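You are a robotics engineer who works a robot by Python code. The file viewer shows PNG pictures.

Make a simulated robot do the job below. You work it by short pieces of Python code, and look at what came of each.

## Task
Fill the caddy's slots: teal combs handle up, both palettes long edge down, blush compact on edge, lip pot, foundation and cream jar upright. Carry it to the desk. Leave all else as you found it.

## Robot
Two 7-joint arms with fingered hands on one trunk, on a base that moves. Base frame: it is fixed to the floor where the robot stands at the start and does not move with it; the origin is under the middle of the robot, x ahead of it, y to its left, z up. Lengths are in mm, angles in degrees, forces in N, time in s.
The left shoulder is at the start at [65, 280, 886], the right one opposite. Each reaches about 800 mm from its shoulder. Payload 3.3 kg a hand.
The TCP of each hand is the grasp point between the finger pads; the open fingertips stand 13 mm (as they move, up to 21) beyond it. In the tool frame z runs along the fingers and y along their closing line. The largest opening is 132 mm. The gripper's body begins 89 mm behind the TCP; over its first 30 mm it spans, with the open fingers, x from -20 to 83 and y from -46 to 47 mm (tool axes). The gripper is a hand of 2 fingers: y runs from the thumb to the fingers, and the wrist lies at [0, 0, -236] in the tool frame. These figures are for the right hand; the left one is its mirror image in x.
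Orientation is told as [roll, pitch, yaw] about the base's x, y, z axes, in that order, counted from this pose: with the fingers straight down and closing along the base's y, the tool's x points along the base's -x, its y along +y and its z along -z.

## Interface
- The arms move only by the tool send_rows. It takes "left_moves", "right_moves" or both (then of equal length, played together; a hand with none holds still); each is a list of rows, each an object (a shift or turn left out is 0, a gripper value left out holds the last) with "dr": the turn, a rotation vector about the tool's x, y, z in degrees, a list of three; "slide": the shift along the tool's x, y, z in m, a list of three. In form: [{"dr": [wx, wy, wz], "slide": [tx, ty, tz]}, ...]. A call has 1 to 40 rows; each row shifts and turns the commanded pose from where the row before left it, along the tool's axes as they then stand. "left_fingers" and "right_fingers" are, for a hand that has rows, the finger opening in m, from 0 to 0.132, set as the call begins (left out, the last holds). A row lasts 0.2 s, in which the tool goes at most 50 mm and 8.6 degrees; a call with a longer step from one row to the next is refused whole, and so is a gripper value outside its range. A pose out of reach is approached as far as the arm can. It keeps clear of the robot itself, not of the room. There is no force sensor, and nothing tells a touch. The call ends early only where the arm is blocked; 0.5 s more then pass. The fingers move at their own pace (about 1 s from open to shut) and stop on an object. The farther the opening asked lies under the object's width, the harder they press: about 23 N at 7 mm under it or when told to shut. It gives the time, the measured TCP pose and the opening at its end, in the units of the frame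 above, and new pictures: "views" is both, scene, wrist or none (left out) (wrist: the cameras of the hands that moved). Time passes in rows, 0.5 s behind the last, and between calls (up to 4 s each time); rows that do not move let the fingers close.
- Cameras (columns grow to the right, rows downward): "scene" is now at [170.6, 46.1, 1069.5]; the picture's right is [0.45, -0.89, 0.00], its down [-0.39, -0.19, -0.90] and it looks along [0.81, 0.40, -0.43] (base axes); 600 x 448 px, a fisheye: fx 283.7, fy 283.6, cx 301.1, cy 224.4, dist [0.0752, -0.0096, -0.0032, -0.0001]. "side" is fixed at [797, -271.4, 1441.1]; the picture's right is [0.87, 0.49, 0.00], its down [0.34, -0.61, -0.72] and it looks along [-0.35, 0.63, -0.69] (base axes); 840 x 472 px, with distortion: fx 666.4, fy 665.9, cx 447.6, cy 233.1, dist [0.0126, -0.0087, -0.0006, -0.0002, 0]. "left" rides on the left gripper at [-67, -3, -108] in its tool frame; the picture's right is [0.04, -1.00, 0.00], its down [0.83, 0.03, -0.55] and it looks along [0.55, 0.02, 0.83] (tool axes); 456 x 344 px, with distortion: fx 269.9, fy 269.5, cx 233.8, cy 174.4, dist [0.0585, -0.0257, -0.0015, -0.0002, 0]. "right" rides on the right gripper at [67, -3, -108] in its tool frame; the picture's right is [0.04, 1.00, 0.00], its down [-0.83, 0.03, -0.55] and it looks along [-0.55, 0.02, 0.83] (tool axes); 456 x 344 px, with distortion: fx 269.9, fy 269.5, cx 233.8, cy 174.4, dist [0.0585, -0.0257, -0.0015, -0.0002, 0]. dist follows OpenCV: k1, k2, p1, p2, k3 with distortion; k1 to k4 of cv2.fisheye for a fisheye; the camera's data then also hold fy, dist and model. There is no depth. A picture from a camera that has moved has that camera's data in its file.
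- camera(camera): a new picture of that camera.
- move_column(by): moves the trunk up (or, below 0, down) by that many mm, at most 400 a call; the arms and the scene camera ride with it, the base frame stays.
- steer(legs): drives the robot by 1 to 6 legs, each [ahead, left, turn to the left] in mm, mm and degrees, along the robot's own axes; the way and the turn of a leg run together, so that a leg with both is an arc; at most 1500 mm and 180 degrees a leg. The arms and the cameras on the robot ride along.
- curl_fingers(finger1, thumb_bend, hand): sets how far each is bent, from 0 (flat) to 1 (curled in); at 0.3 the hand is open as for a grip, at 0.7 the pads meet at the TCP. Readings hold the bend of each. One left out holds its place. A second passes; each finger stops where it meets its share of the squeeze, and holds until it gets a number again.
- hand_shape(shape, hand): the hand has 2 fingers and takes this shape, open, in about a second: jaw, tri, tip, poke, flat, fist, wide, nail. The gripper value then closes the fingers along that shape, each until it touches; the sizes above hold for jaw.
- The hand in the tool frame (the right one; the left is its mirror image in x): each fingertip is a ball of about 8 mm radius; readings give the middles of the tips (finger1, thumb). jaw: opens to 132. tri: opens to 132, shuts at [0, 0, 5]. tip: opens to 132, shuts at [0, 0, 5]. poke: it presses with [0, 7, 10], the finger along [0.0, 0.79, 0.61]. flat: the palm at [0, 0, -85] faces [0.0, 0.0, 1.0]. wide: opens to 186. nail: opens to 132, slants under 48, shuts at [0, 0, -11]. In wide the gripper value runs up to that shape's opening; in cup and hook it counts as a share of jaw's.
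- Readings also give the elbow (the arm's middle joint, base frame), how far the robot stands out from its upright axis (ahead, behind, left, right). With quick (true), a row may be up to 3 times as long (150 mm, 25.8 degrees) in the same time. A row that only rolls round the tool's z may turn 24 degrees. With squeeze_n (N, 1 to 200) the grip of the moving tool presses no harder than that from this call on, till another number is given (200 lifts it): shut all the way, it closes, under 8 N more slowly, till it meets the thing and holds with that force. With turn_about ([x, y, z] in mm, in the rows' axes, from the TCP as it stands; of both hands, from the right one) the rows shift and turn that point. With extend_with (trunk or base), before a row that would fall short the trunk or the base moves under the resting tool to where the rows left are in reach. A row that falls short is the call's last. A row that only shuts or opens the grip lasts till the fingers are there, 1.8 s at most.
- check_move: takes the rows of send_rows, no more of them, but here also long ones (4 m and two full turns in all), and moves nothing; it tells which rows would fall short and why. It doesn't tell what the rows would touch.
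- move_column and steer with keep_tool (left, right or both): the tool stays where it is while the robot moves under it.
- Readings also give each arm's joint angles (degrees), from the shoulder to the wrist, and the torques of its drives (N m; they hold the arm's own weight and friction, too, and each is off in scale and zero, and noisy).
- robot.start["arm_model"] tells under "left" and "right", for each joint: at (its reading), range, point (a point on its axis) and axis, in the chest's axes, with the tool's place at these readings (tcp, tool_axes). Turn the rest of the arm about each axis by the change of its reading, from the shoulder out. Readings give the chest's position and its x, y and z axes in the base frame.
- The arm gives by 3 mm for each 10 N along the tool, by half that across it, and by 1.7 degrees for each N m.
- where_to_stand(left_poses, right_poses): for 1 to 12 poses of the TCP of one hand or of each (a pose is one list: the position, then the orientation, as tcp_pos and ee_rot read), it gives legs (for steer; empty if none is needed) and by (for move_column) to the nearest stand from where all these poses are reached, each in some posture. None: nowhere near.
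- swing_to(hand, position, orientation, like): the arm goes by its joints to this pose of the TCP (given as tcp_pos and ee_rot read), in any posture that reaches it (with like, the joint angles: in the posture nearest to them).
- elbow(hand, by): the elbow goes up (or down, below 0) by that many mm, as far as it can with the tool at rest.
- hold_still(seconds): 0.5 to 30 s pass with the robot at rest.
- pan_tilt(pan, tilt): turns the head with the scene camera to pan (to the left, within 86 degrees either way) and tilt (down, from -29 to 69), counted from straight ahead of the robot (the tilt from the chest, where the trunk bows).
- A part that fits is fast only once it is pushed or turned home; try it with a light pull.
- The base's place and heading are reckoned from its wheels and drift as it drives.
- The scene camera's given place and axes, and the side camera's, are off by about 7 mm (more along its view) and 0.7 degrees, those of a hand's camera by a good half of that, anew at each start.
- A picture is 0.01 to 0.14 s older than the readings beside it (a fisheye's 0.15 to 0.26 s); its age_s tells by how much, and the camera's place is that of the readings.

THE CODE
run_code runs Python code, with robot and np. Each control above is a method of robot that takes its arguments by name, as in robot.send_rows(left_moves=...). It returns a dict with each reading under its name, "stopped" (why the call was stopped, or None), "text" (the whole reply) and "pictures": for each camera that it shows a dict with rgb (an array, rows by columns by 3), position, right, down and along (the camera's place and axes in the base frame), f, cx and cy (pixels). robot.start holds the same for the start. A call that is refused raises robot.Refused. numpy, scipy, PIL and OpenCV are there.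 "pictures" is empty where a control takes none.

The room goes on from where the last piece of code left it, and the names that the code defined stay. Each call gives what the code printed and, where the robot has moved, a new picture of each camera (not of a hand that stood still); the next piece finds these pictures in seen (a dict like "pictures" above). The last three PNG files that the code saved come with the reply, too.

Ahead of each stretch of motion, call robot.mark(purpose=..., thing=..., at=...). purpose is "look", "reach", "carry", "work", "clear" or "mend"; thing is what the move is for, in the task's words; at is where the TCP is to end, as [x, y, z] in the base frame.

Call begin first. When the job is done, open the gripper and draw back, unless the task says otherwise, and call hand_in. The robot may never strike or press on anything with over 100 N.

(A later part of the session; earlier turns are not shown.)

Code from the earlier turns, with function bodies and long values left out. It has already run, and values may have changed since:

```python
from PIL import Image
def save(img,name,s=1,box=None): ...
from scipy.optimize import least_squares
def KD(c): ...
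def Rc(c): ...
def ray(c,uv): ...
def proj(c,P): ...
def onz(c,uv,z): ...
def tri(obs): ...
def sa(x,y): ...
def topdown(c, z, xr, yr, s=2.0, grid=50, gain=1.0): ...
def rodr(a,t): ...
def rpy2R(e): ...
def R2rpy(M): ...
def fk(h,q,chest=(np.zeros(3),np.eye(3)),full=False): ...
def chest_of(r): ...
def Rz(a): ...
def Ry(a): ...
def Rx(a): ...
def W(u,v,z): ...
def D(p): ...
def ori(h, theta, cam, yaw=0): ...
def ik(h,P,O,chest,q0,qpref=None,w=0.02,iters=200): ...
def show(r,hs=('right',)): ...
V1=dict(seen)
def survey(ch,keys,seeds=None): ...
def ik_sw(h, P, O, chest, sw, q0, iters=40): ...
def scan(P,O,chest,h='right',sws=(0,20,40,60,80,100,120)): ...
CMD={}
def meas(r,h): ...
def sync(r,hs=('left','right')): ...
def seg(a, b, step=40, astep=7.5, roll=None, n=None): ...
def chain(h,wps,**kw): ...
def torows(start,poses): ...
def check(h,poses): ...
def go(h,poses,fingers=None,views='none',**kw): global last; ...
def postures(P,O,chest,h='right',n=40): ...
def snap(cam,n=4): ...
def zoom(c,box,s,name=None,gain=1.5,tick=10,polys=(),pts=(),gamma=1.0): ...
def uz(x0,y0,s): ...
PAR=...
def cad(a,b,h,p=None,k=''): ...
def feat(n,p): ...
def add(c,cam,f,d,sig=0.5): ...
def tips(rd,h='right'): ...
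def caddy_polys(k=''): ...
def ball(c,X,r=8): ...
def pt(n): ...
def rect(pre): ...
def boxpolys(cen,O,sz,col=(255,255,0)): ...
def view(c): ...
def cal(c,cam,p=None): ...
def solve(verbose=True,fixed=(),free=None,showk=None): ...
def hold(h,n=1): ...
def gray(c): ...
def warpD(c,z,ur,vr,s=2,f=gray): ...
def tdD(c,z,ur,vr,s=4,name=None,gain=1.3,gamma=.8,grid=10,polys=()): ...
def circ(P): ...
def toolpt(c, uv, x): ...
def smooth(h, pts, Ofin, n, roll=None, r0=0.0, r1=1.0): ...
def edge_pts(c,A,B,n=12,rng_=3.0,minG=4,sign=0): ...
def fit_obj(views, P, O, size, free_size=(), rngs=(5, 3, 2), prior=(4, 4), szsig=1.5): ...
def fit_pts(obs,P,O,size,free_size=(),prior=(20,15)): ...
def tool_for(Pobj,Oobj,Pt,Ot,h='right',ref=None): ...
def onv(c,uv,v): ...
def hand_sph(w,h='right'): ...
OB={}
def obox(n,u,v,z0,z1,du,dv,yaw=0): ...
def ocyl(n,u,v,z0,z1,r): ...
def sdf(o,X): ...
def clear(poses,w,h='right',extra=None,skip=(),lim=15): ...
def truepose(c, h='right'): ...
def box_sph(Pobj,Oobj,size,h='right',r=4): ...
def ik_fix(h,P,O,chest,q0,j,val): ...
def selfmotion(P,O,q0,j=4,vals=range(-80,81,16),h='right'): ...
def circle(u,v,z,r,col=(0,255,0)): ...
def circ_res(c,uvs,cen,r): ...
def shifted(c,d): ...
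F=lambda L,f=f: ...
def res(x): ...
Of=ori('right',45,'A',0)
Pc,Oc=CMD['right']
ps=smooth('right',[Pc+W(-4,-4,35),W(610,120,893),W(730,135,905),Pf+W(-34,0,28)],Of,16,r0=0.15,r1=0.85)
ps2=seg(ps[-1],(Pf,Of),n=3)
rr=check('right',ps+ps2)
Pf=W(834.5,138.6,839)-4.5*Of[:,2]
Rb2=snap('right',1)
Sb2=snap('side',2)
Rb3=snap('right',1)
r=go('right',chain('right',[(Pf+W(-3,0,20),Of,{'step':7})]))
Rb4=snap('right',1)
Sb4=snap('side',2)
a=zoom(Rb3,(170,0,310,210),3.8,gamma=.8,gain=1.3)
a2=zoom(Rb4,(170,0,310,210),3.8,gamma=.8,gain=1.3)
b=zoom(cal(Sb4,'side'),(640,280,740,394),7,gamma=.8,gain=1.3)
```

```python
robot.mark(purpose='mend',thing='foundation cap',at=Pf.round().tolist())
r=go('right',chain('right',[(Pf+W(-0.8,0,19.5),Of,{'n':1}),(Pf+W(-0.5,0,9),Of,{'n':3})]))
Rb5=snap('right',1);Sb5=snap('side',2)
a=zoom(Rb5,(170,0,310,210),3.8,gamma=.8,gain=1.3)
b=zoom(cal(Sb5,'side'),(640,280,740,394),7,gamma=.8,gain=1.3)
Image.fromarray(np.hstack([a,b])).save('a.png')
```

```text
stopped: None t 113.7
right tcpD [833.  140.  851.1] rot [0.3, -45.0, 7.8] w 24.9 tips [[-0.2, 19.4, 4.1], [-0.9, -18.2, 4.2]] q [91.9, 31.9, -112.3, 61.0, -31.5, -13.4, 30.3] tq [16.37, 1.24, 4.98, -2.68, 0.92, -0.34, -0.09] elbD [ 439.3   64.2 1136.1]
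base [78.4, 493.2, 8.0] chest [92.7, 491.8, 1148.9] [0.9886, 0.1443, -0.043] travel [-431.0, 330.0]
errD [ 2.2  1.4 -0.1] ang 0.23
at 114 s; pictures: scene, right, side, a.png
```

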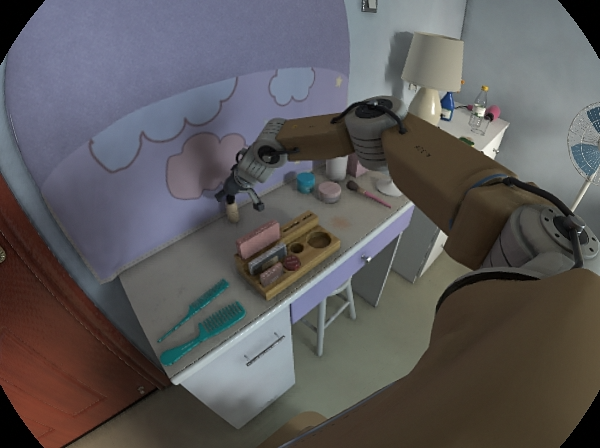

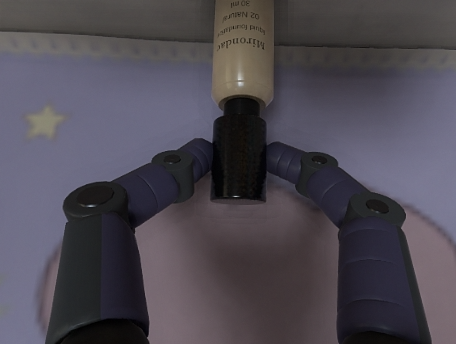

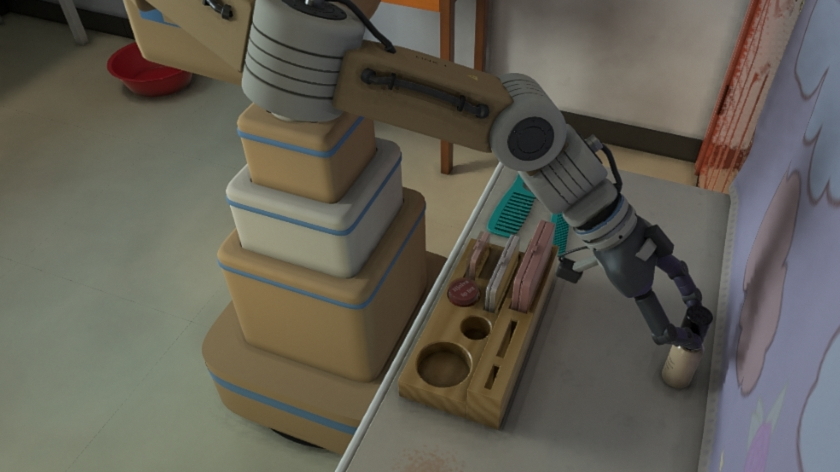

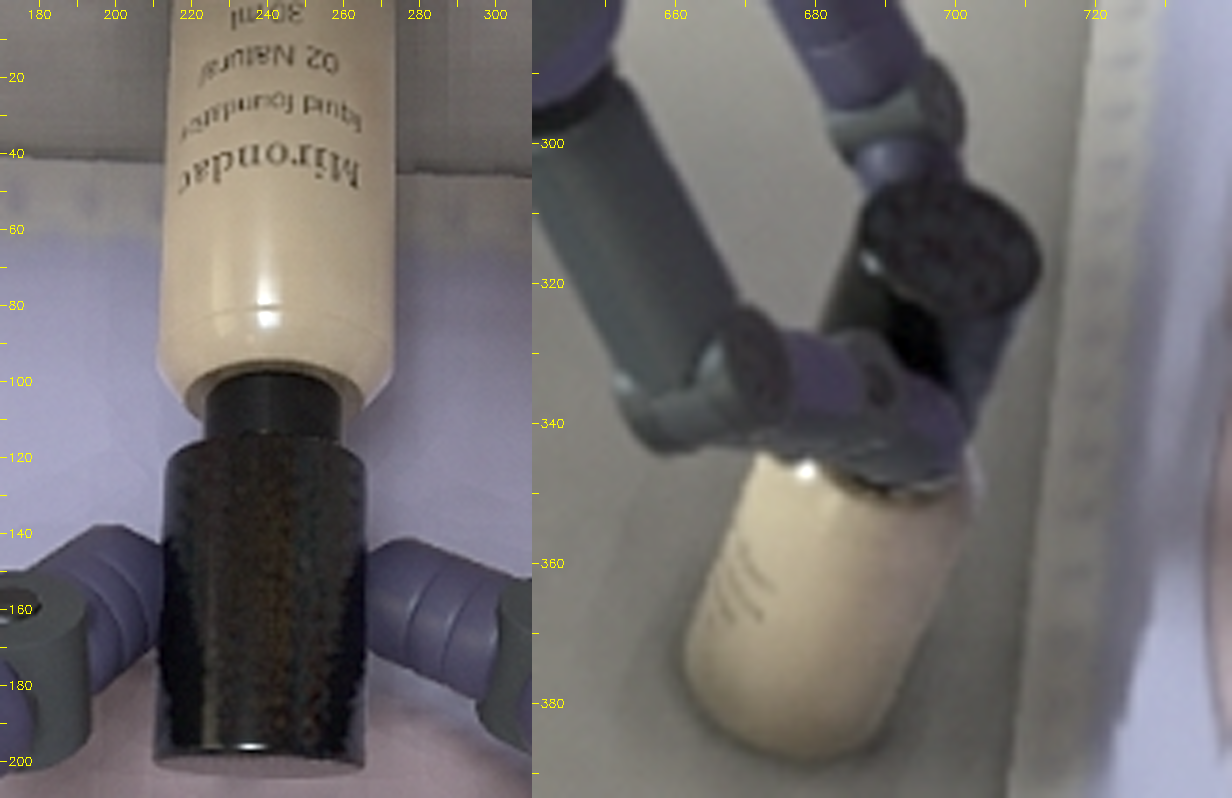

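```python
r=go('right',chain('right',[(Pf+W(-0.5,0.3,-3.5),Of,{'n':3})]))
Rb6=snap('right',1)
r=go('right',hold('right',2),fingers=48)
Pf2=W(834.0,138.9,808.5)-4.5*Of[:,2]
robot.mark(purpose='reach',thing='foundation',at=Pf2.round().tolist())
r=go('right',chain('right',[(Pf2,Of,{'n':3})]))
Rb7=snap('right',1);Sb7=snap('side',2)
a=zoom(Rb6,(170,0,310,280),3,gamma=.8,gain=1.3);a2=zoom(Rb7,(170,30,310,310),3,gamma=.8,gain=1.3)
b=zoom(cal(Sb7,'side'),(640,280,740,400),7,gamma=.8,gain=1.3)
Image.fromarray(np.hstack([a,a2,b])).save('a.png');print([D(x) for x in tips(r)])
```

```text
stopped: None t 114.6
right tcpD [832.1 139.3 840. ] rot [0.3, -45.0, 7.7] w 25.0 tips [[-0.2, 19.4, 4.1], [-0.9, -18.2, 4.2]] q [90.3, 31.5, -112.4, 59.9, -30.0, -13.6, 29.8] tq [16.62, 1.77, 4.9, -2.09, 0.67, -0.36, -0.08] elbD [ 439.4   64.5 1130.2]
base [78.4, 493.2, 8.0] chest [92.7, 491.8, 1148.9] [0.9886, 0.1443, -0.043] travel [-431.0, 330.0]
errD [1.3 0.4 1.3] ang 0.28
stopped: None t 116.0
right tcpD [831.9 139.  839.6] rot [0.3, -44.7, 7.7] w 49.2 tips [[-0.2, 31.9, 4.3], [0.2, -31.6, 3.5]] q [90.3, 31.5, -112.4, 59.9, -30.0, -13.6, 29.8] tq [17.16, 1.36, 5.19, -2.42, 0.85, -0.34, -0.05] elbD [ 444.1   63.4 1131.6]
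base [78.4, 493.2, 8.0] chest [92.7, 491.8, 1148.9] [0.9886, 0.1443, -0.043] travel [-431.0, 330.0]
errD [1.1 0.1 0.9] ang 0.41
stopped: None t 117.0
right tcpD [831.7 140.2 812.5] rot [0.2, -44.7, 7.8] w 49.2 tips [[-0.2, 31.9, 4.3], [0.2, -31.6, 3.5]] q [86.4, 30.1, -112.6, 56.5, -26.5, -13.3, 28.5] tq [16.85, 1.78, 4.86, -2.16, 0.94, -0.37, -0.07] elbD [ 441.8   69.7 1110.6]
base [78.4, 493.2, 8.0] chest [92.7, 491.8, 1148.9] [0.9886, 0.1443, -0.0431] travel [-431.0, 330.0]
errD [0.8 1.3 0.8] ang 0.37
[array([834.9, 172.1, 809.7]), array([833.9, 108.6, 809.8])]
at 117 s; pictures: scene, right, side, a.png
```

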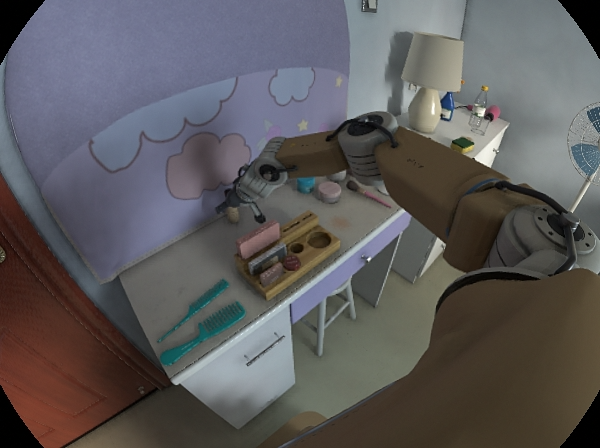

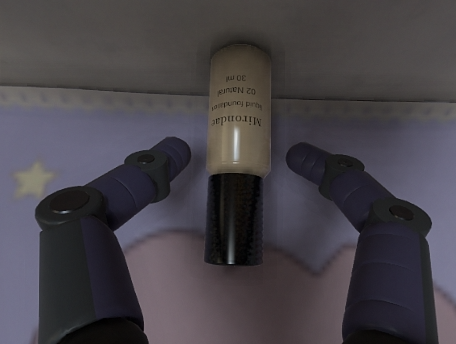

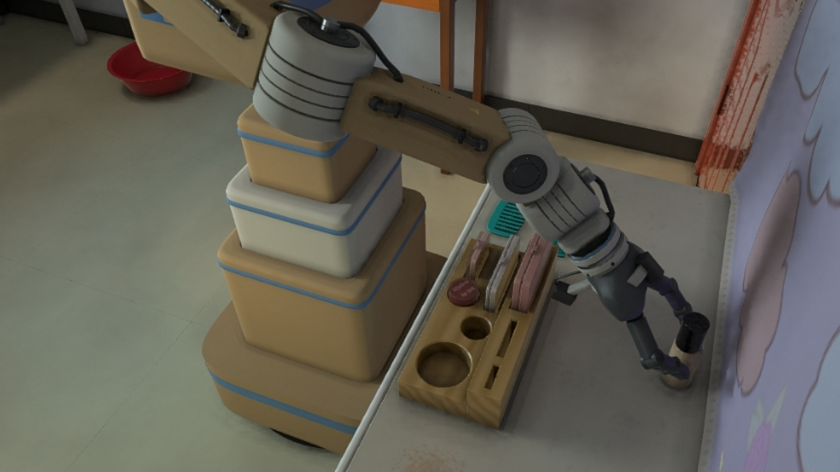

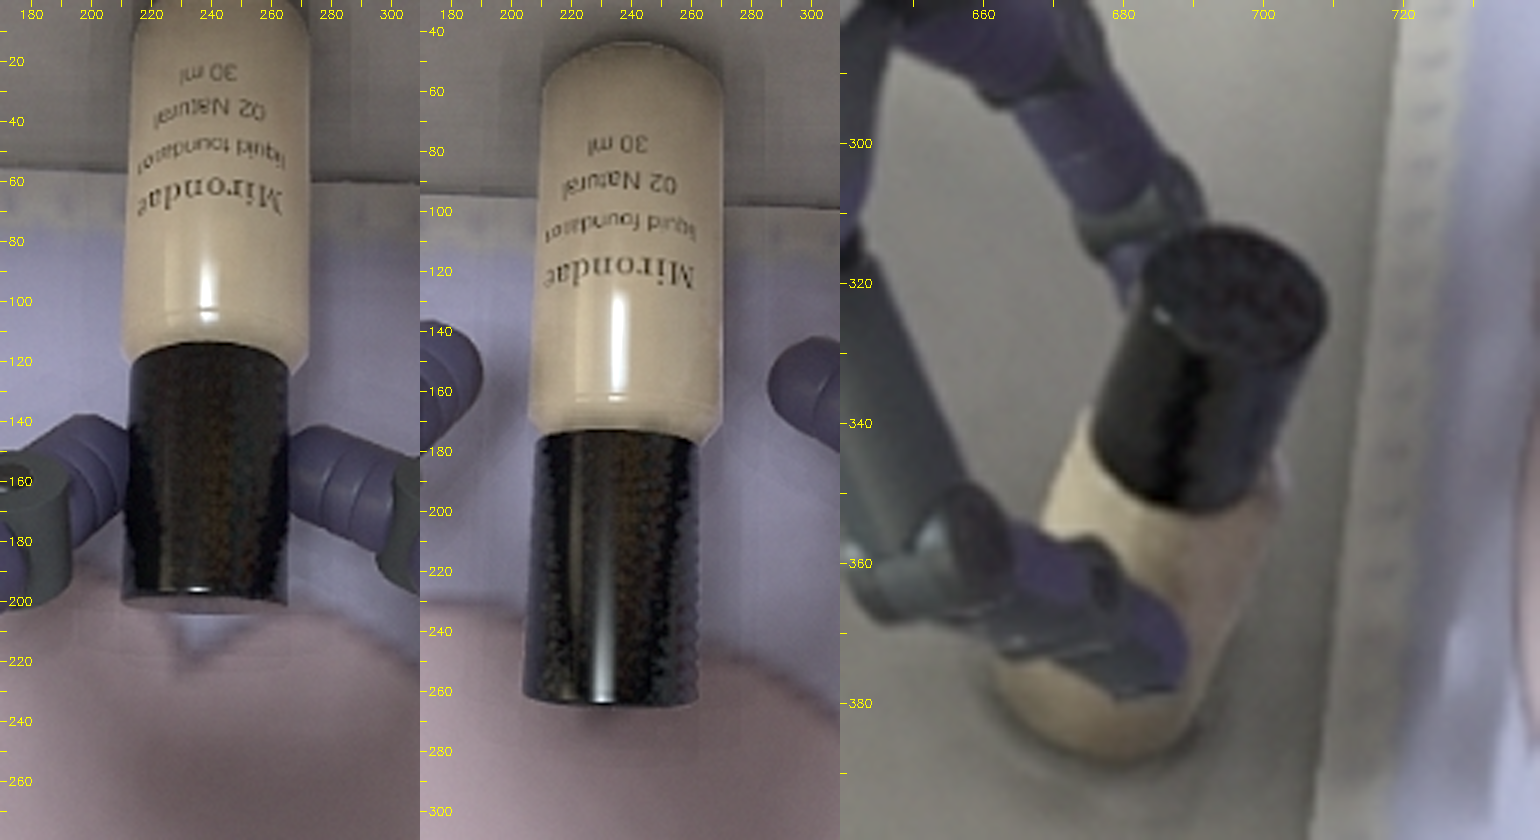

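```python
Pf3=Pf2+W(0.5,0,-2.5)
r=go('right',chain('right',[(Pf3,Of)])+[(Pf3,Of)]*3,fingers=22)
Rb8=snap('right',1)
robot.mark(purpose='carry',thing='foundation',at=W(596,99,818).round().tolist())
r=go('right',chain('right',[(Pf3+W(-3,0,20),Of,{'step':7})]))
Rb9=snap('right',1);Sb9=snap('side',2)
a=zoom(Rb8,(170,30,310,310),3,gamma=.8,gain=1.3);a2=zoom(Rb9,(170,30,310,310),3,gamma=.8,gain=1.3)
b=zoom(cal(Sb9,'side'),(640,280,740,400),7,gamma=.8,gain=1.3)
Image.fromarray(np.hstack([a,a2,b])).save('a.png');print([D(x) for x in tips(r)])
```

```text
stopped: None t 118.0
right tcpD [831.7 140.9 809.1] rot [0.3, -44.7, 7.7] w 29.5 tips [[-0.1, 21.8, 4.9], [-0.3, -20.9, 4.0]] q [86.0, 29.7, -112.6, 55.8, -26.2, -13.2, 28.4] tq [18.07, 1.87, 5.0, -2.26, 1.05, -0.43, -0.07] elbD [ 441.    76.4 1108.7]
base [78.4, 493.2, 8.0] chest [92.8, 491.8, 1148.9] [0.9886, 0.1443, -0.0431] travel [-431.0, 330.0]
errD [ 0.3  2.  -0.1] ang 0.41
stopped: None t 119.0
right tcpD [828.7 138.7 828.5] rot [0.2, -44.9, 7.7] w 29.3 tips [[-0.1, 21.8, 4.9], [-0.3, -20.9, 4.0]] q [89.1, 31.3, -113.5, 59.9, -28.2, -14.0, 30.2] tq [18.22, 1.74, 5.6, -2.32, 0.96, -0.46, -0.04] elbD [ 442.6   65.7 1126.9]
base [78.4, 493.2, 8.0] chest [92.4, 491.6, 1151.8] [0.9886, 0.1443, -0.0426] travel [-431.0, 330.0]
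errD [ 0.4 -0.2 -0.7] ang 0.31
[array([832.3, 160.5, 825.2]), array([831.7, 117.8, 825.8])]
at 119 s; pictures: scene, right, side, a.png
```

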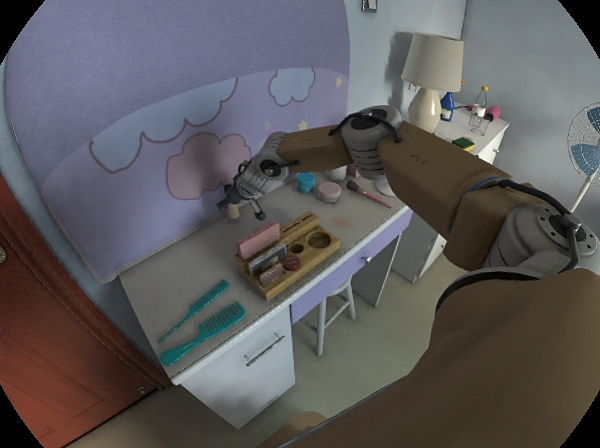

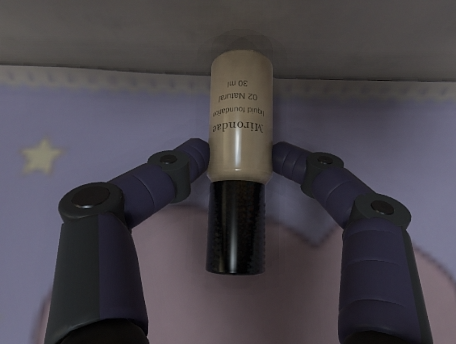

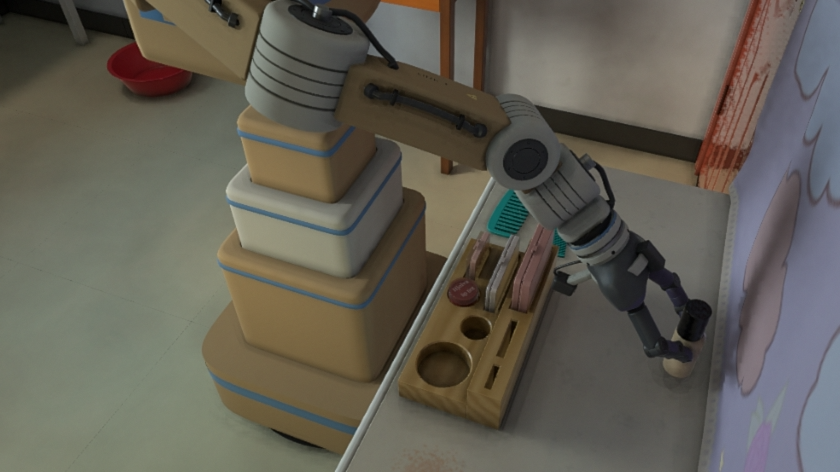

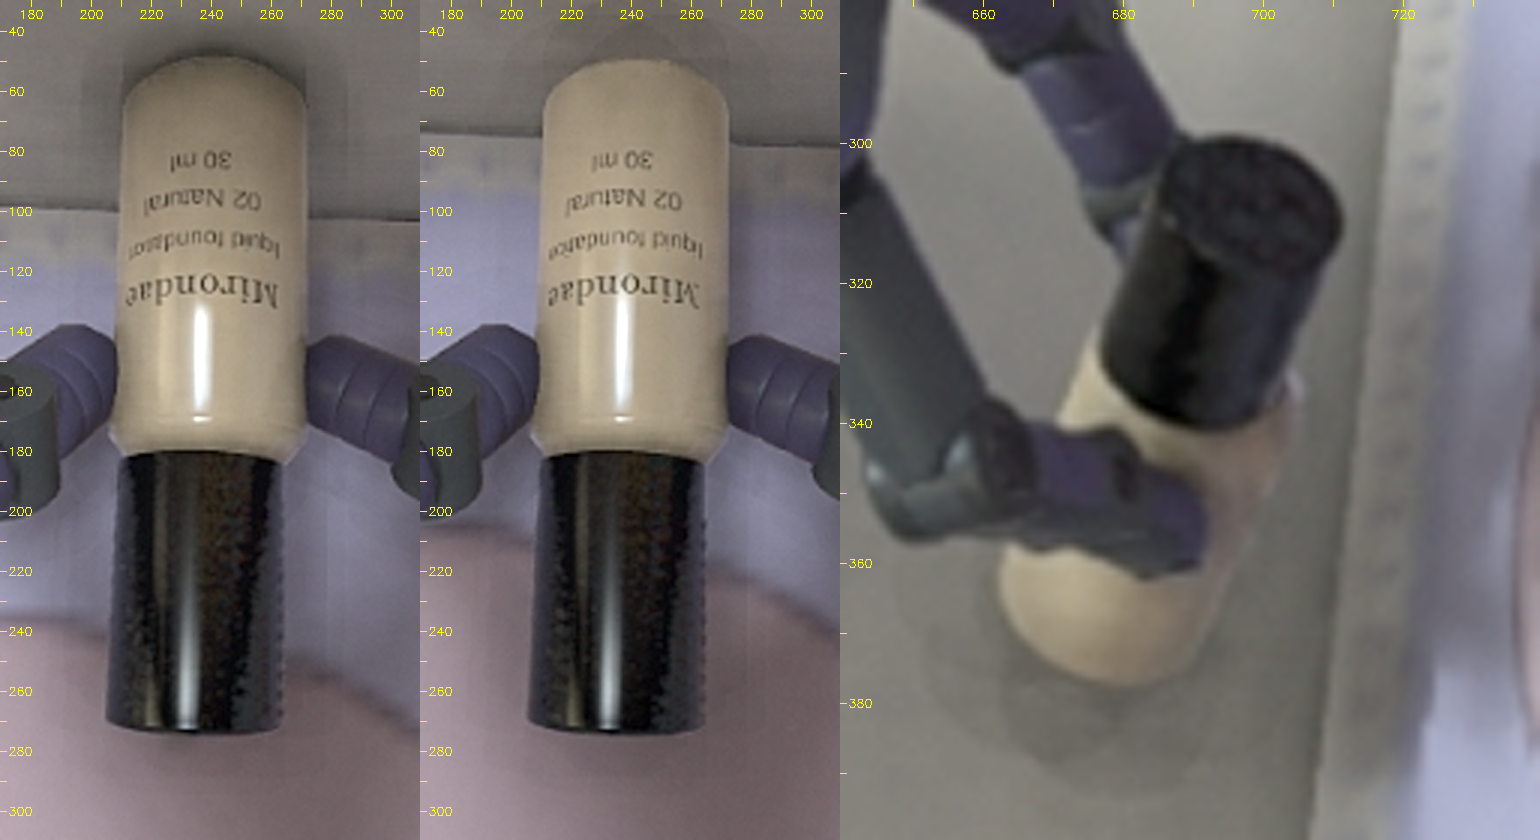

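```python
OB.pop('found');OB.pop('cap')
Pc,Oc=CMD['right'];ex=np.array([(*(Oc.T@(W(831.5,139,z)-Pc)),16.5) for z in (790,805,825,845,865)])
hf=D(cad(PAR['fo_a'],PAR['fo_b'],PAR['h1']));print(hf)
Oh=ori('right',45,'A',23);Ph=W(hf[0],hf[1],849)-4.5*Oh[:,2]
clear([(Ph-[0,0,35],Oh)],39)
ps=smooth('right',[W(800,125,880),W(700,90,903),W(605,92,895),Ph],Oh,16,r0=0.1,r1=0.8)
clear(ps,30,extra=ex,lim=25)
rr=check('right',ps+seg(ps[-1],(Ph-[0,0,35],Oh),n=2))
if 'every row' in rr['text']:
    r=go('right',ps)
    Rc1=snap('right');Sc1=snap('side')
    zoom(cal(Rc1,'right'),(60,0,420,280),3.6,'a.png',gamma=.8,gain=1.3)
    zoom(cal(Sc1,'side'),(430,235,530,355),9,'b.png',gamma=.8,gain=1.3)
    zoom(cal(Rc1,'right'),(0,0,456,200),3,'c.png',gamma=.8,gain=1.3,polys=caddy_polys())
```

```text
[598.8  99.9 788.7]
clear {'cad2': (5.6, 0, [0.0, -28.0, 5.0]), 'dark': (5.2, 0, [0.0, 28.0, 5.0]), 'lip': (8.5, 0, [0.0, 28.0, 5.0])}
max step 24.43180950985681 max turn 2.073476043304543
clear {'cad1': (7.9, 15, [25.0, 0.0, 30.0]), 'cad2': (8.3, 15, [25.0, 0.0, 30.0]), 'pink': (13.8, 11, [25.0, 0.0, 30.0]), 'dark': (15.2, 15, [25.0, 0.0, 30.0]), 'lip': (21.3, 15, [25.0, 0.0, 30.0])}
18 every row is in reach
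right fingertips at the last pose, as now bent (base frame): [[568.0, 204.0, 814.0], [590.0, 166.0, 814.0]]
stopped: None t 123.2
right tcpD [595.4 100.9 852.7] rot [0.7, -44.8, 30.4] w 29.2 tips [[-0.1, 21.8, 4.9], [-0.3, -20.9, 4.0]] q [100.3, 83.0, -120.3, 119.0, -23.9, -14.7, 1.3] tq [7.48, -0.81, 6.67, -0.65, 1.19, -0.14, -0.03] elbD [ 239.7  -92.6 1143.6]
base [78.4, 493.2, 8.0] chest [92.3, 491.3, 1148.8] [0.9886, 0.1444, -0.0422] travel [-431.0, 330.0]
errD [-0.5  2.2  0.5] ang 0.57
at 123 s; pictures: scene, right, side, a.png, b.png, c.png
```

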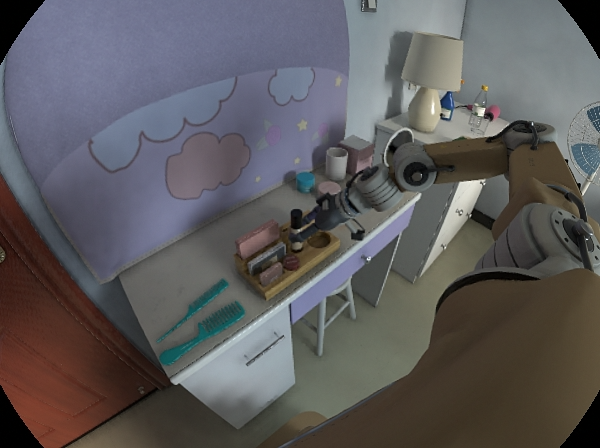

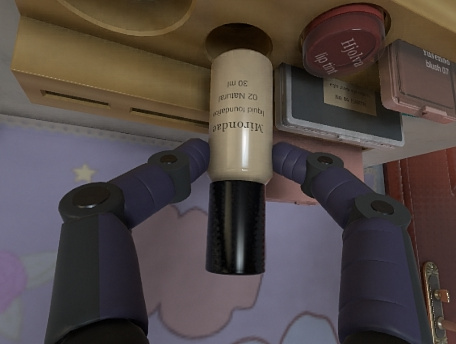

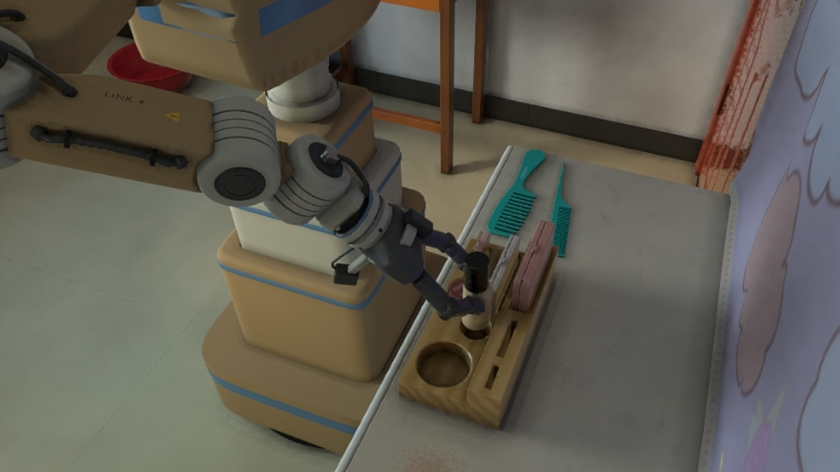

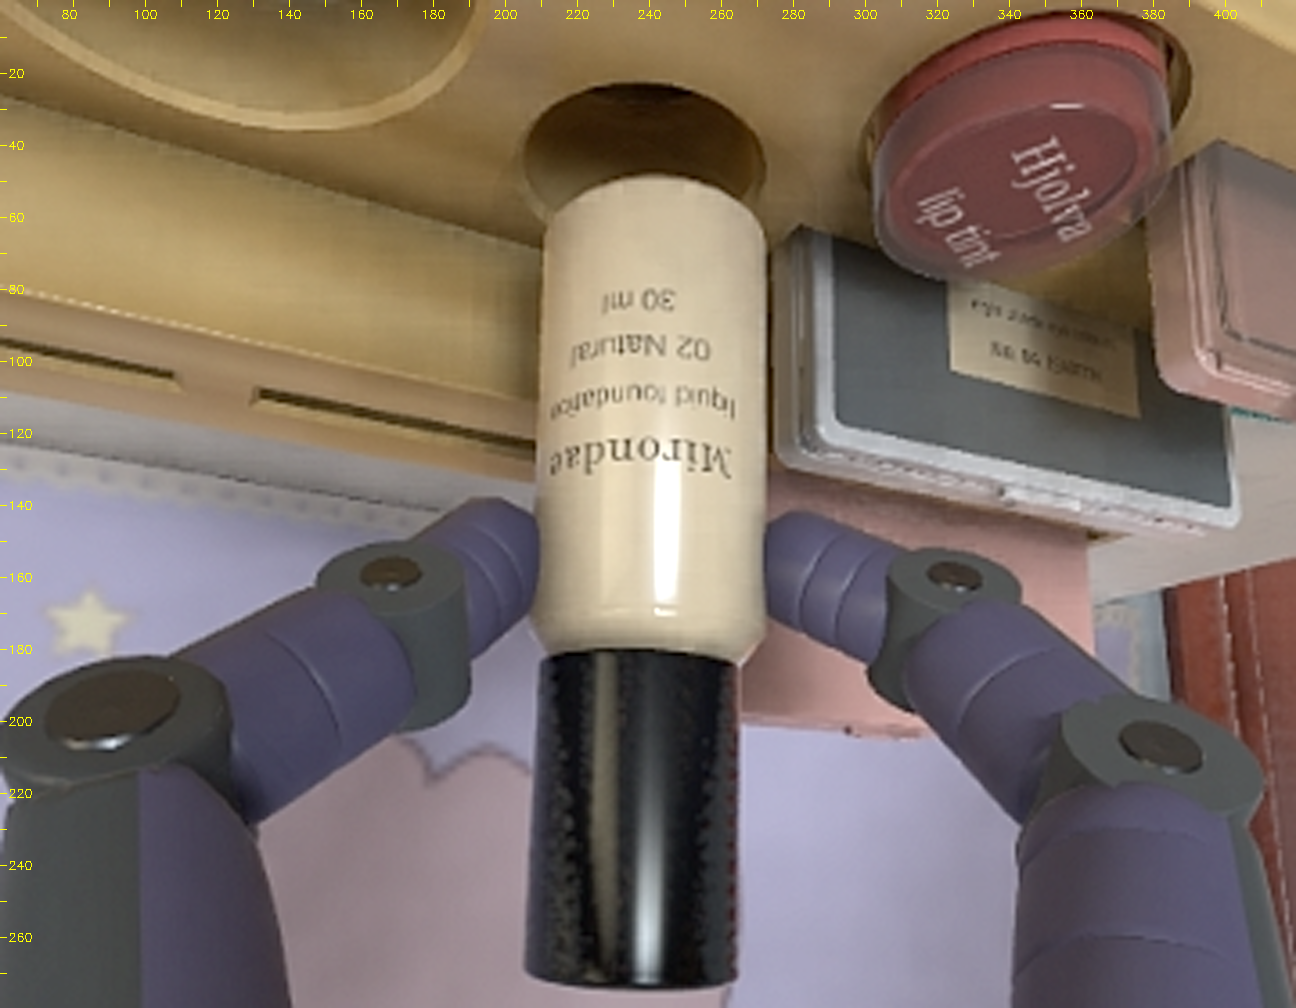

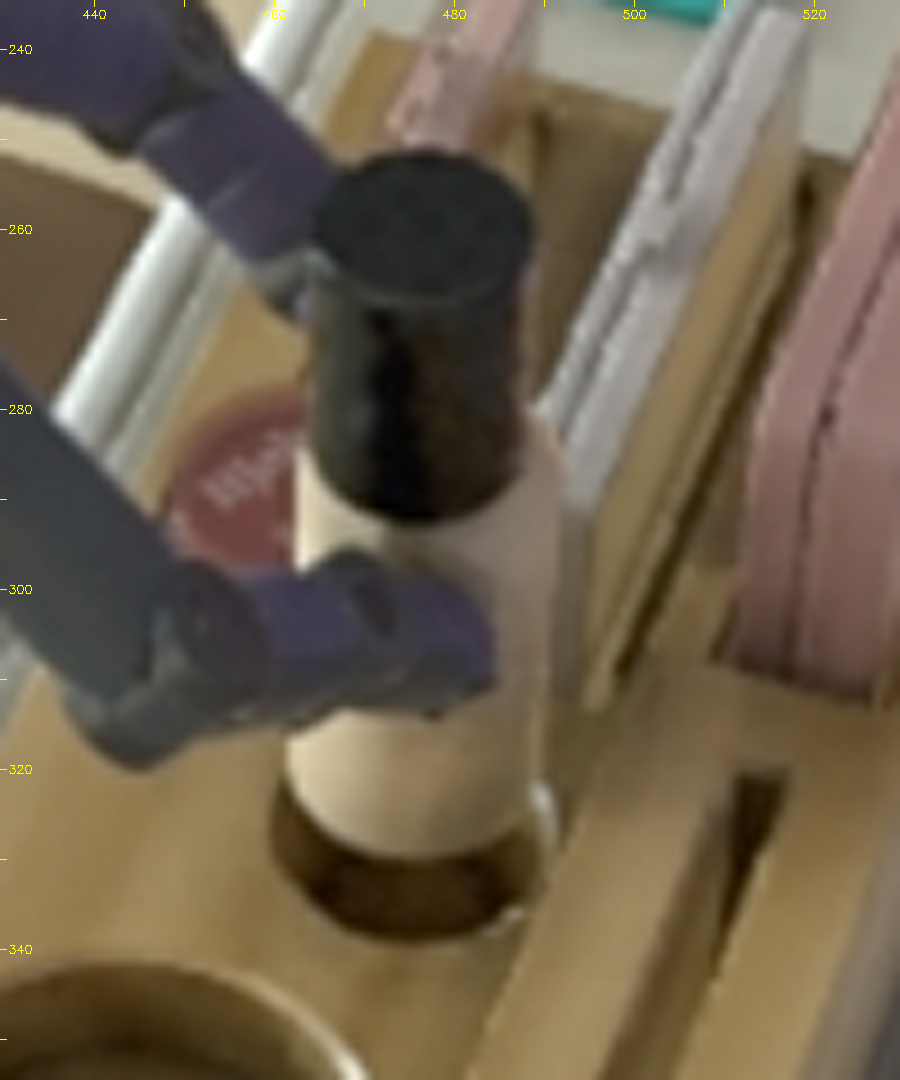

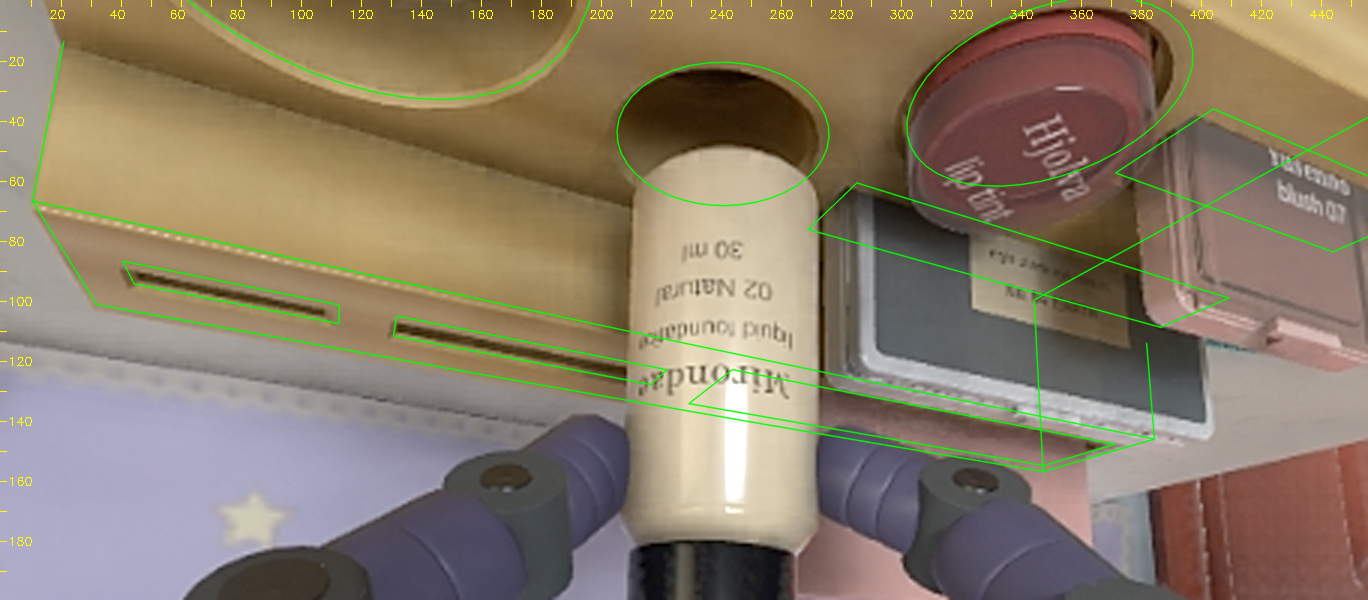

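```python
f=uz(60,0,3.6);g=uz(430,235,9);cR=cal(Rc1,'right');cS=cal(Sc1,'side');F=lambda L,f=f:[np.array(f(*p)) for p in L]
def sil_res(c,uvs,A,B,r):
    ax=(B-A)/np.linalg.norm(B-A);o=[]
    for uv in uvs:
        d=ray(c,uv);n=np.cross(d,ax);n/=np.linalg.norm(n);o.append((abs((A-c['position'])@n)-r)*c['f']/np.linalg.norm(A-c['position']))
    return np.array(o)
hfw=W(*hf);hjw=cad(PAR['jar_a'],PAR['jar_b'],PAR['h1'])
def res(x):
    c=shifted(cR,x[:3]);A=W(*x[3:6]);B=A+W(x[6],x[7],60)
    return np.concatenate([circ_res(c,F([(519,160),(768,160),(645,81),(560,103),(735,105),(535,205)]),hfw,18.9)/.6,
     circ_res(c,F([(290,131),(150,105),(420,100),(484,20),(50,40)]),hjw,x[9])/.6,(proj(c,feat('wc.fr',PAR))-f(255,386))/.8,(proj(c,feat('tc.fl',PAR))-f(177,370))/.8,
     sil_res(c,F([(544,260),(766,260),(538,430),(766,430),(533,600),(765,600)]),A,B,x[8])/.6,circ_res(c,F([(655,174),(590,190),(725,195)]),A+[0,0,1],x[8]-.3)/.8,
     sil_res(cS,F([(287,760),(538,760),(296,500),(563,500),(550,640)],g),A,B,x[8])/.5,circ_res(cS,F([(412,859),(330,835),(500,835)],g),A+[0,0,1],x[8]-.3)/.6,x[:3]/1.2,[(x[8]-16.1)/.3,(x[9]-32)/.5]])
s=least_squares(res,[0,0,0,598,102,798,0,0,16.1,32],loss='soft_l1');print(s.x,np.abs(s.fun).max().round(1),'hole',hf,'shiftD',D(s.x[:3]))
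x=s.x
```

```text
[ -0.9   0.5  -0.6 597.6 101.4 799.6   0.7   0.7  16.3  32.4] 4.8 hole [598.8  99.9 788.7] shiftD [-0.8  0.6 -0.6]
at 123 s; pictures: none, as the robot has not moved
```

```python
Pc,Oc=CMD['right'];Pq=Pc+W(0.9,-1.7,0)
r=go('right',chain('right',[(Pq-[0,0,5],Oc,{'n':1}),(Pq-[0,0,20],Oc,{'n':4})]))
Rc2=snap('right',1);Sc2=snap('side',2)
a=zoom(Rc2,(150,0,330,280),3,gamma=.8,gain=1.3);b=zoom(cal(Sc2,'side'),(430,235,530,355),7,gamma=.8,gain=1.3)
Image.fromarray(np.hstack([a,b])).save('a.png')
```

```text
stopped: None t 124.7
right tcpD [597.   98.2 831.5] rot [0.7, -44.8, 30.4] w 29.2 tips [[-0.1, 21.8, 4.9], [-0.3, -20.9, 4.0]] q [96.4, 81.2, -121.8, 116.5, -18.5, -14.8, -0.9] tq [7.72, 0.52, 6.45, -0.53, 1.34, -0.02, -0.1] elbD [ 247.8  -89.2 1139.2]
base [78.4, 493.2, 8.0] chest [92.3, 491.2, 1148.8] [0.9886, 0.1444, -0.0422] travel [-431.0, 330.0]
errD [ 0.3  1.2 -0.7] ang 0.57
at 125 s; pictures: scene, right, side, a.png
```

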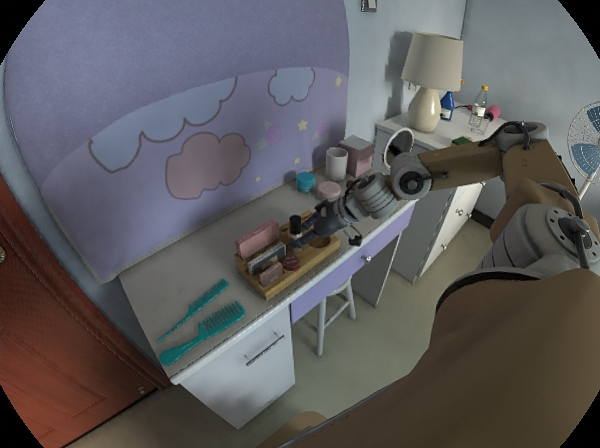

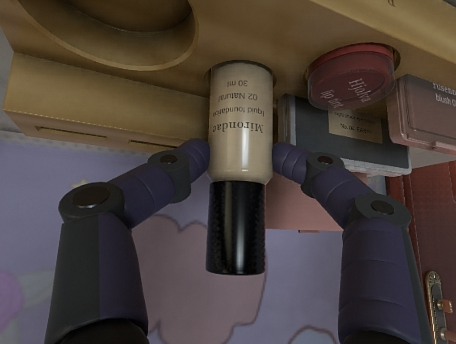

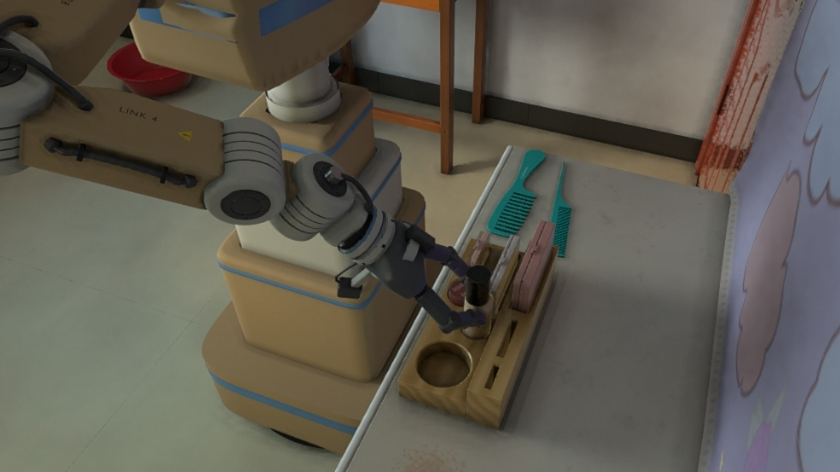

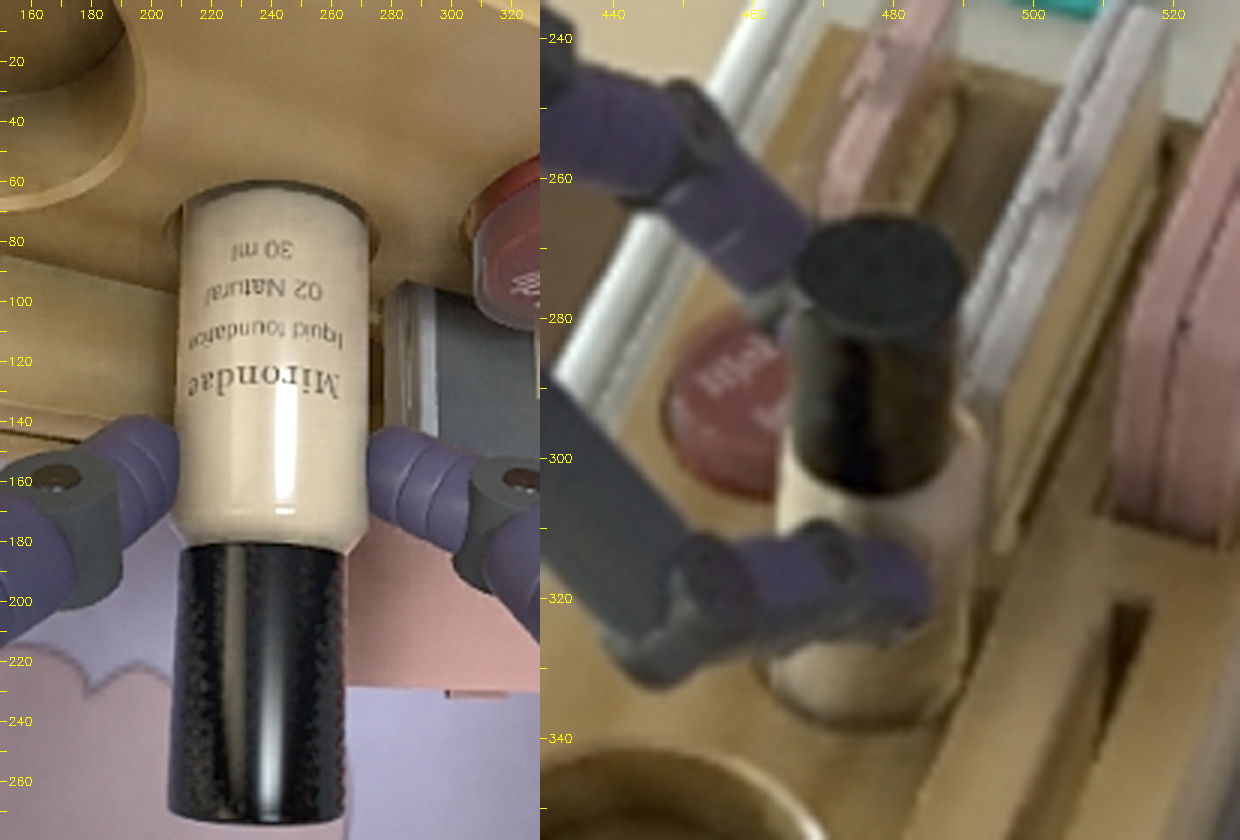

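```python
r=go('right',chain('right',[(Pq+W(-0.3,-0.3,-31),Oc,{'n':2}),(Pq+W(-0.3,-0.3,-37),Oc,{'n':2})]))
Rc3=snap('right',1)
robot.mark(purpose='clear',thing='foundation',at=W(545,75,870).round().tolist())
r=go('right',hold('right',2),fingers=40)
Rc4=snap('right',1);Sc4=snap('side',4);Cc4=snap('scene',4)
Image.fromarray(np.hstack([zoom(c,(150,40,330,290),3,gamma=.8,gain=1.3) for c in(Rc3,Rc4)])).save('a.png')
ims=[tdD(cal(c,n),758,(525,675),(265,535),5) for c,n in((Sc4,'side'),(V1['right'],'right'))]
Image.fromarray(np.vstack(ims)).save('b.png')
zoom(cal(Sc4,'side'),(475,140,590,265),9,'c.png',gamma=.8,gain=1.3)
```

```text
stopped: None t 125.9
right tcpD [597.8  98.4 814.7] rot [0.7, -44.8, 30.4] w 29.2 tips [[-0.1, 21.8, 4.9], [-0.3, -20.9, 4.0]] q [92.9, 79.6, -122.8, 114.5, -13.8, -14.9, -2.6] tq [8.1, 0.79, 6.24, -0.07, 1.26, -0.1, -0.07] elbD [ 254.1  -86.6 1134.5]
base [78.4, 493.2, 8.0] chest [92.2, 491.2, 1148.8] [0.9886, 0.1443, -0.0422] travel [-431.0, 330.0]
errD [ 1.4  1.8 -0.5] ang 0.57
stopped: None t 127.2
right tcpD [597.9  98.5 815. ] rot [0.7, -44.8, 30.4] w 40.6 tips [[-0.4, 27.4, 4.5], [-0.1, -28.0, 4.9]] q [93.0, 79.6, -122.8, 114.5, -13.8, -14.8, -2.6] tq [7.66, 1.1, 5.94, -0.53, 1.0, -0.07, -0.06] elbD [ 254.1  -86.6 1134.5]
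base [78.4, 493.2, 8.0] chest [92.2, 491.3, 1148.8] [0.9886, 0.1444, -0.0422] travel [-431.0, 330.0]
errD [ 1.5  1.8 -0.2] ang 0.57
at 127 s; pictures: scene, right, side, a.png, b.png, c.png
```

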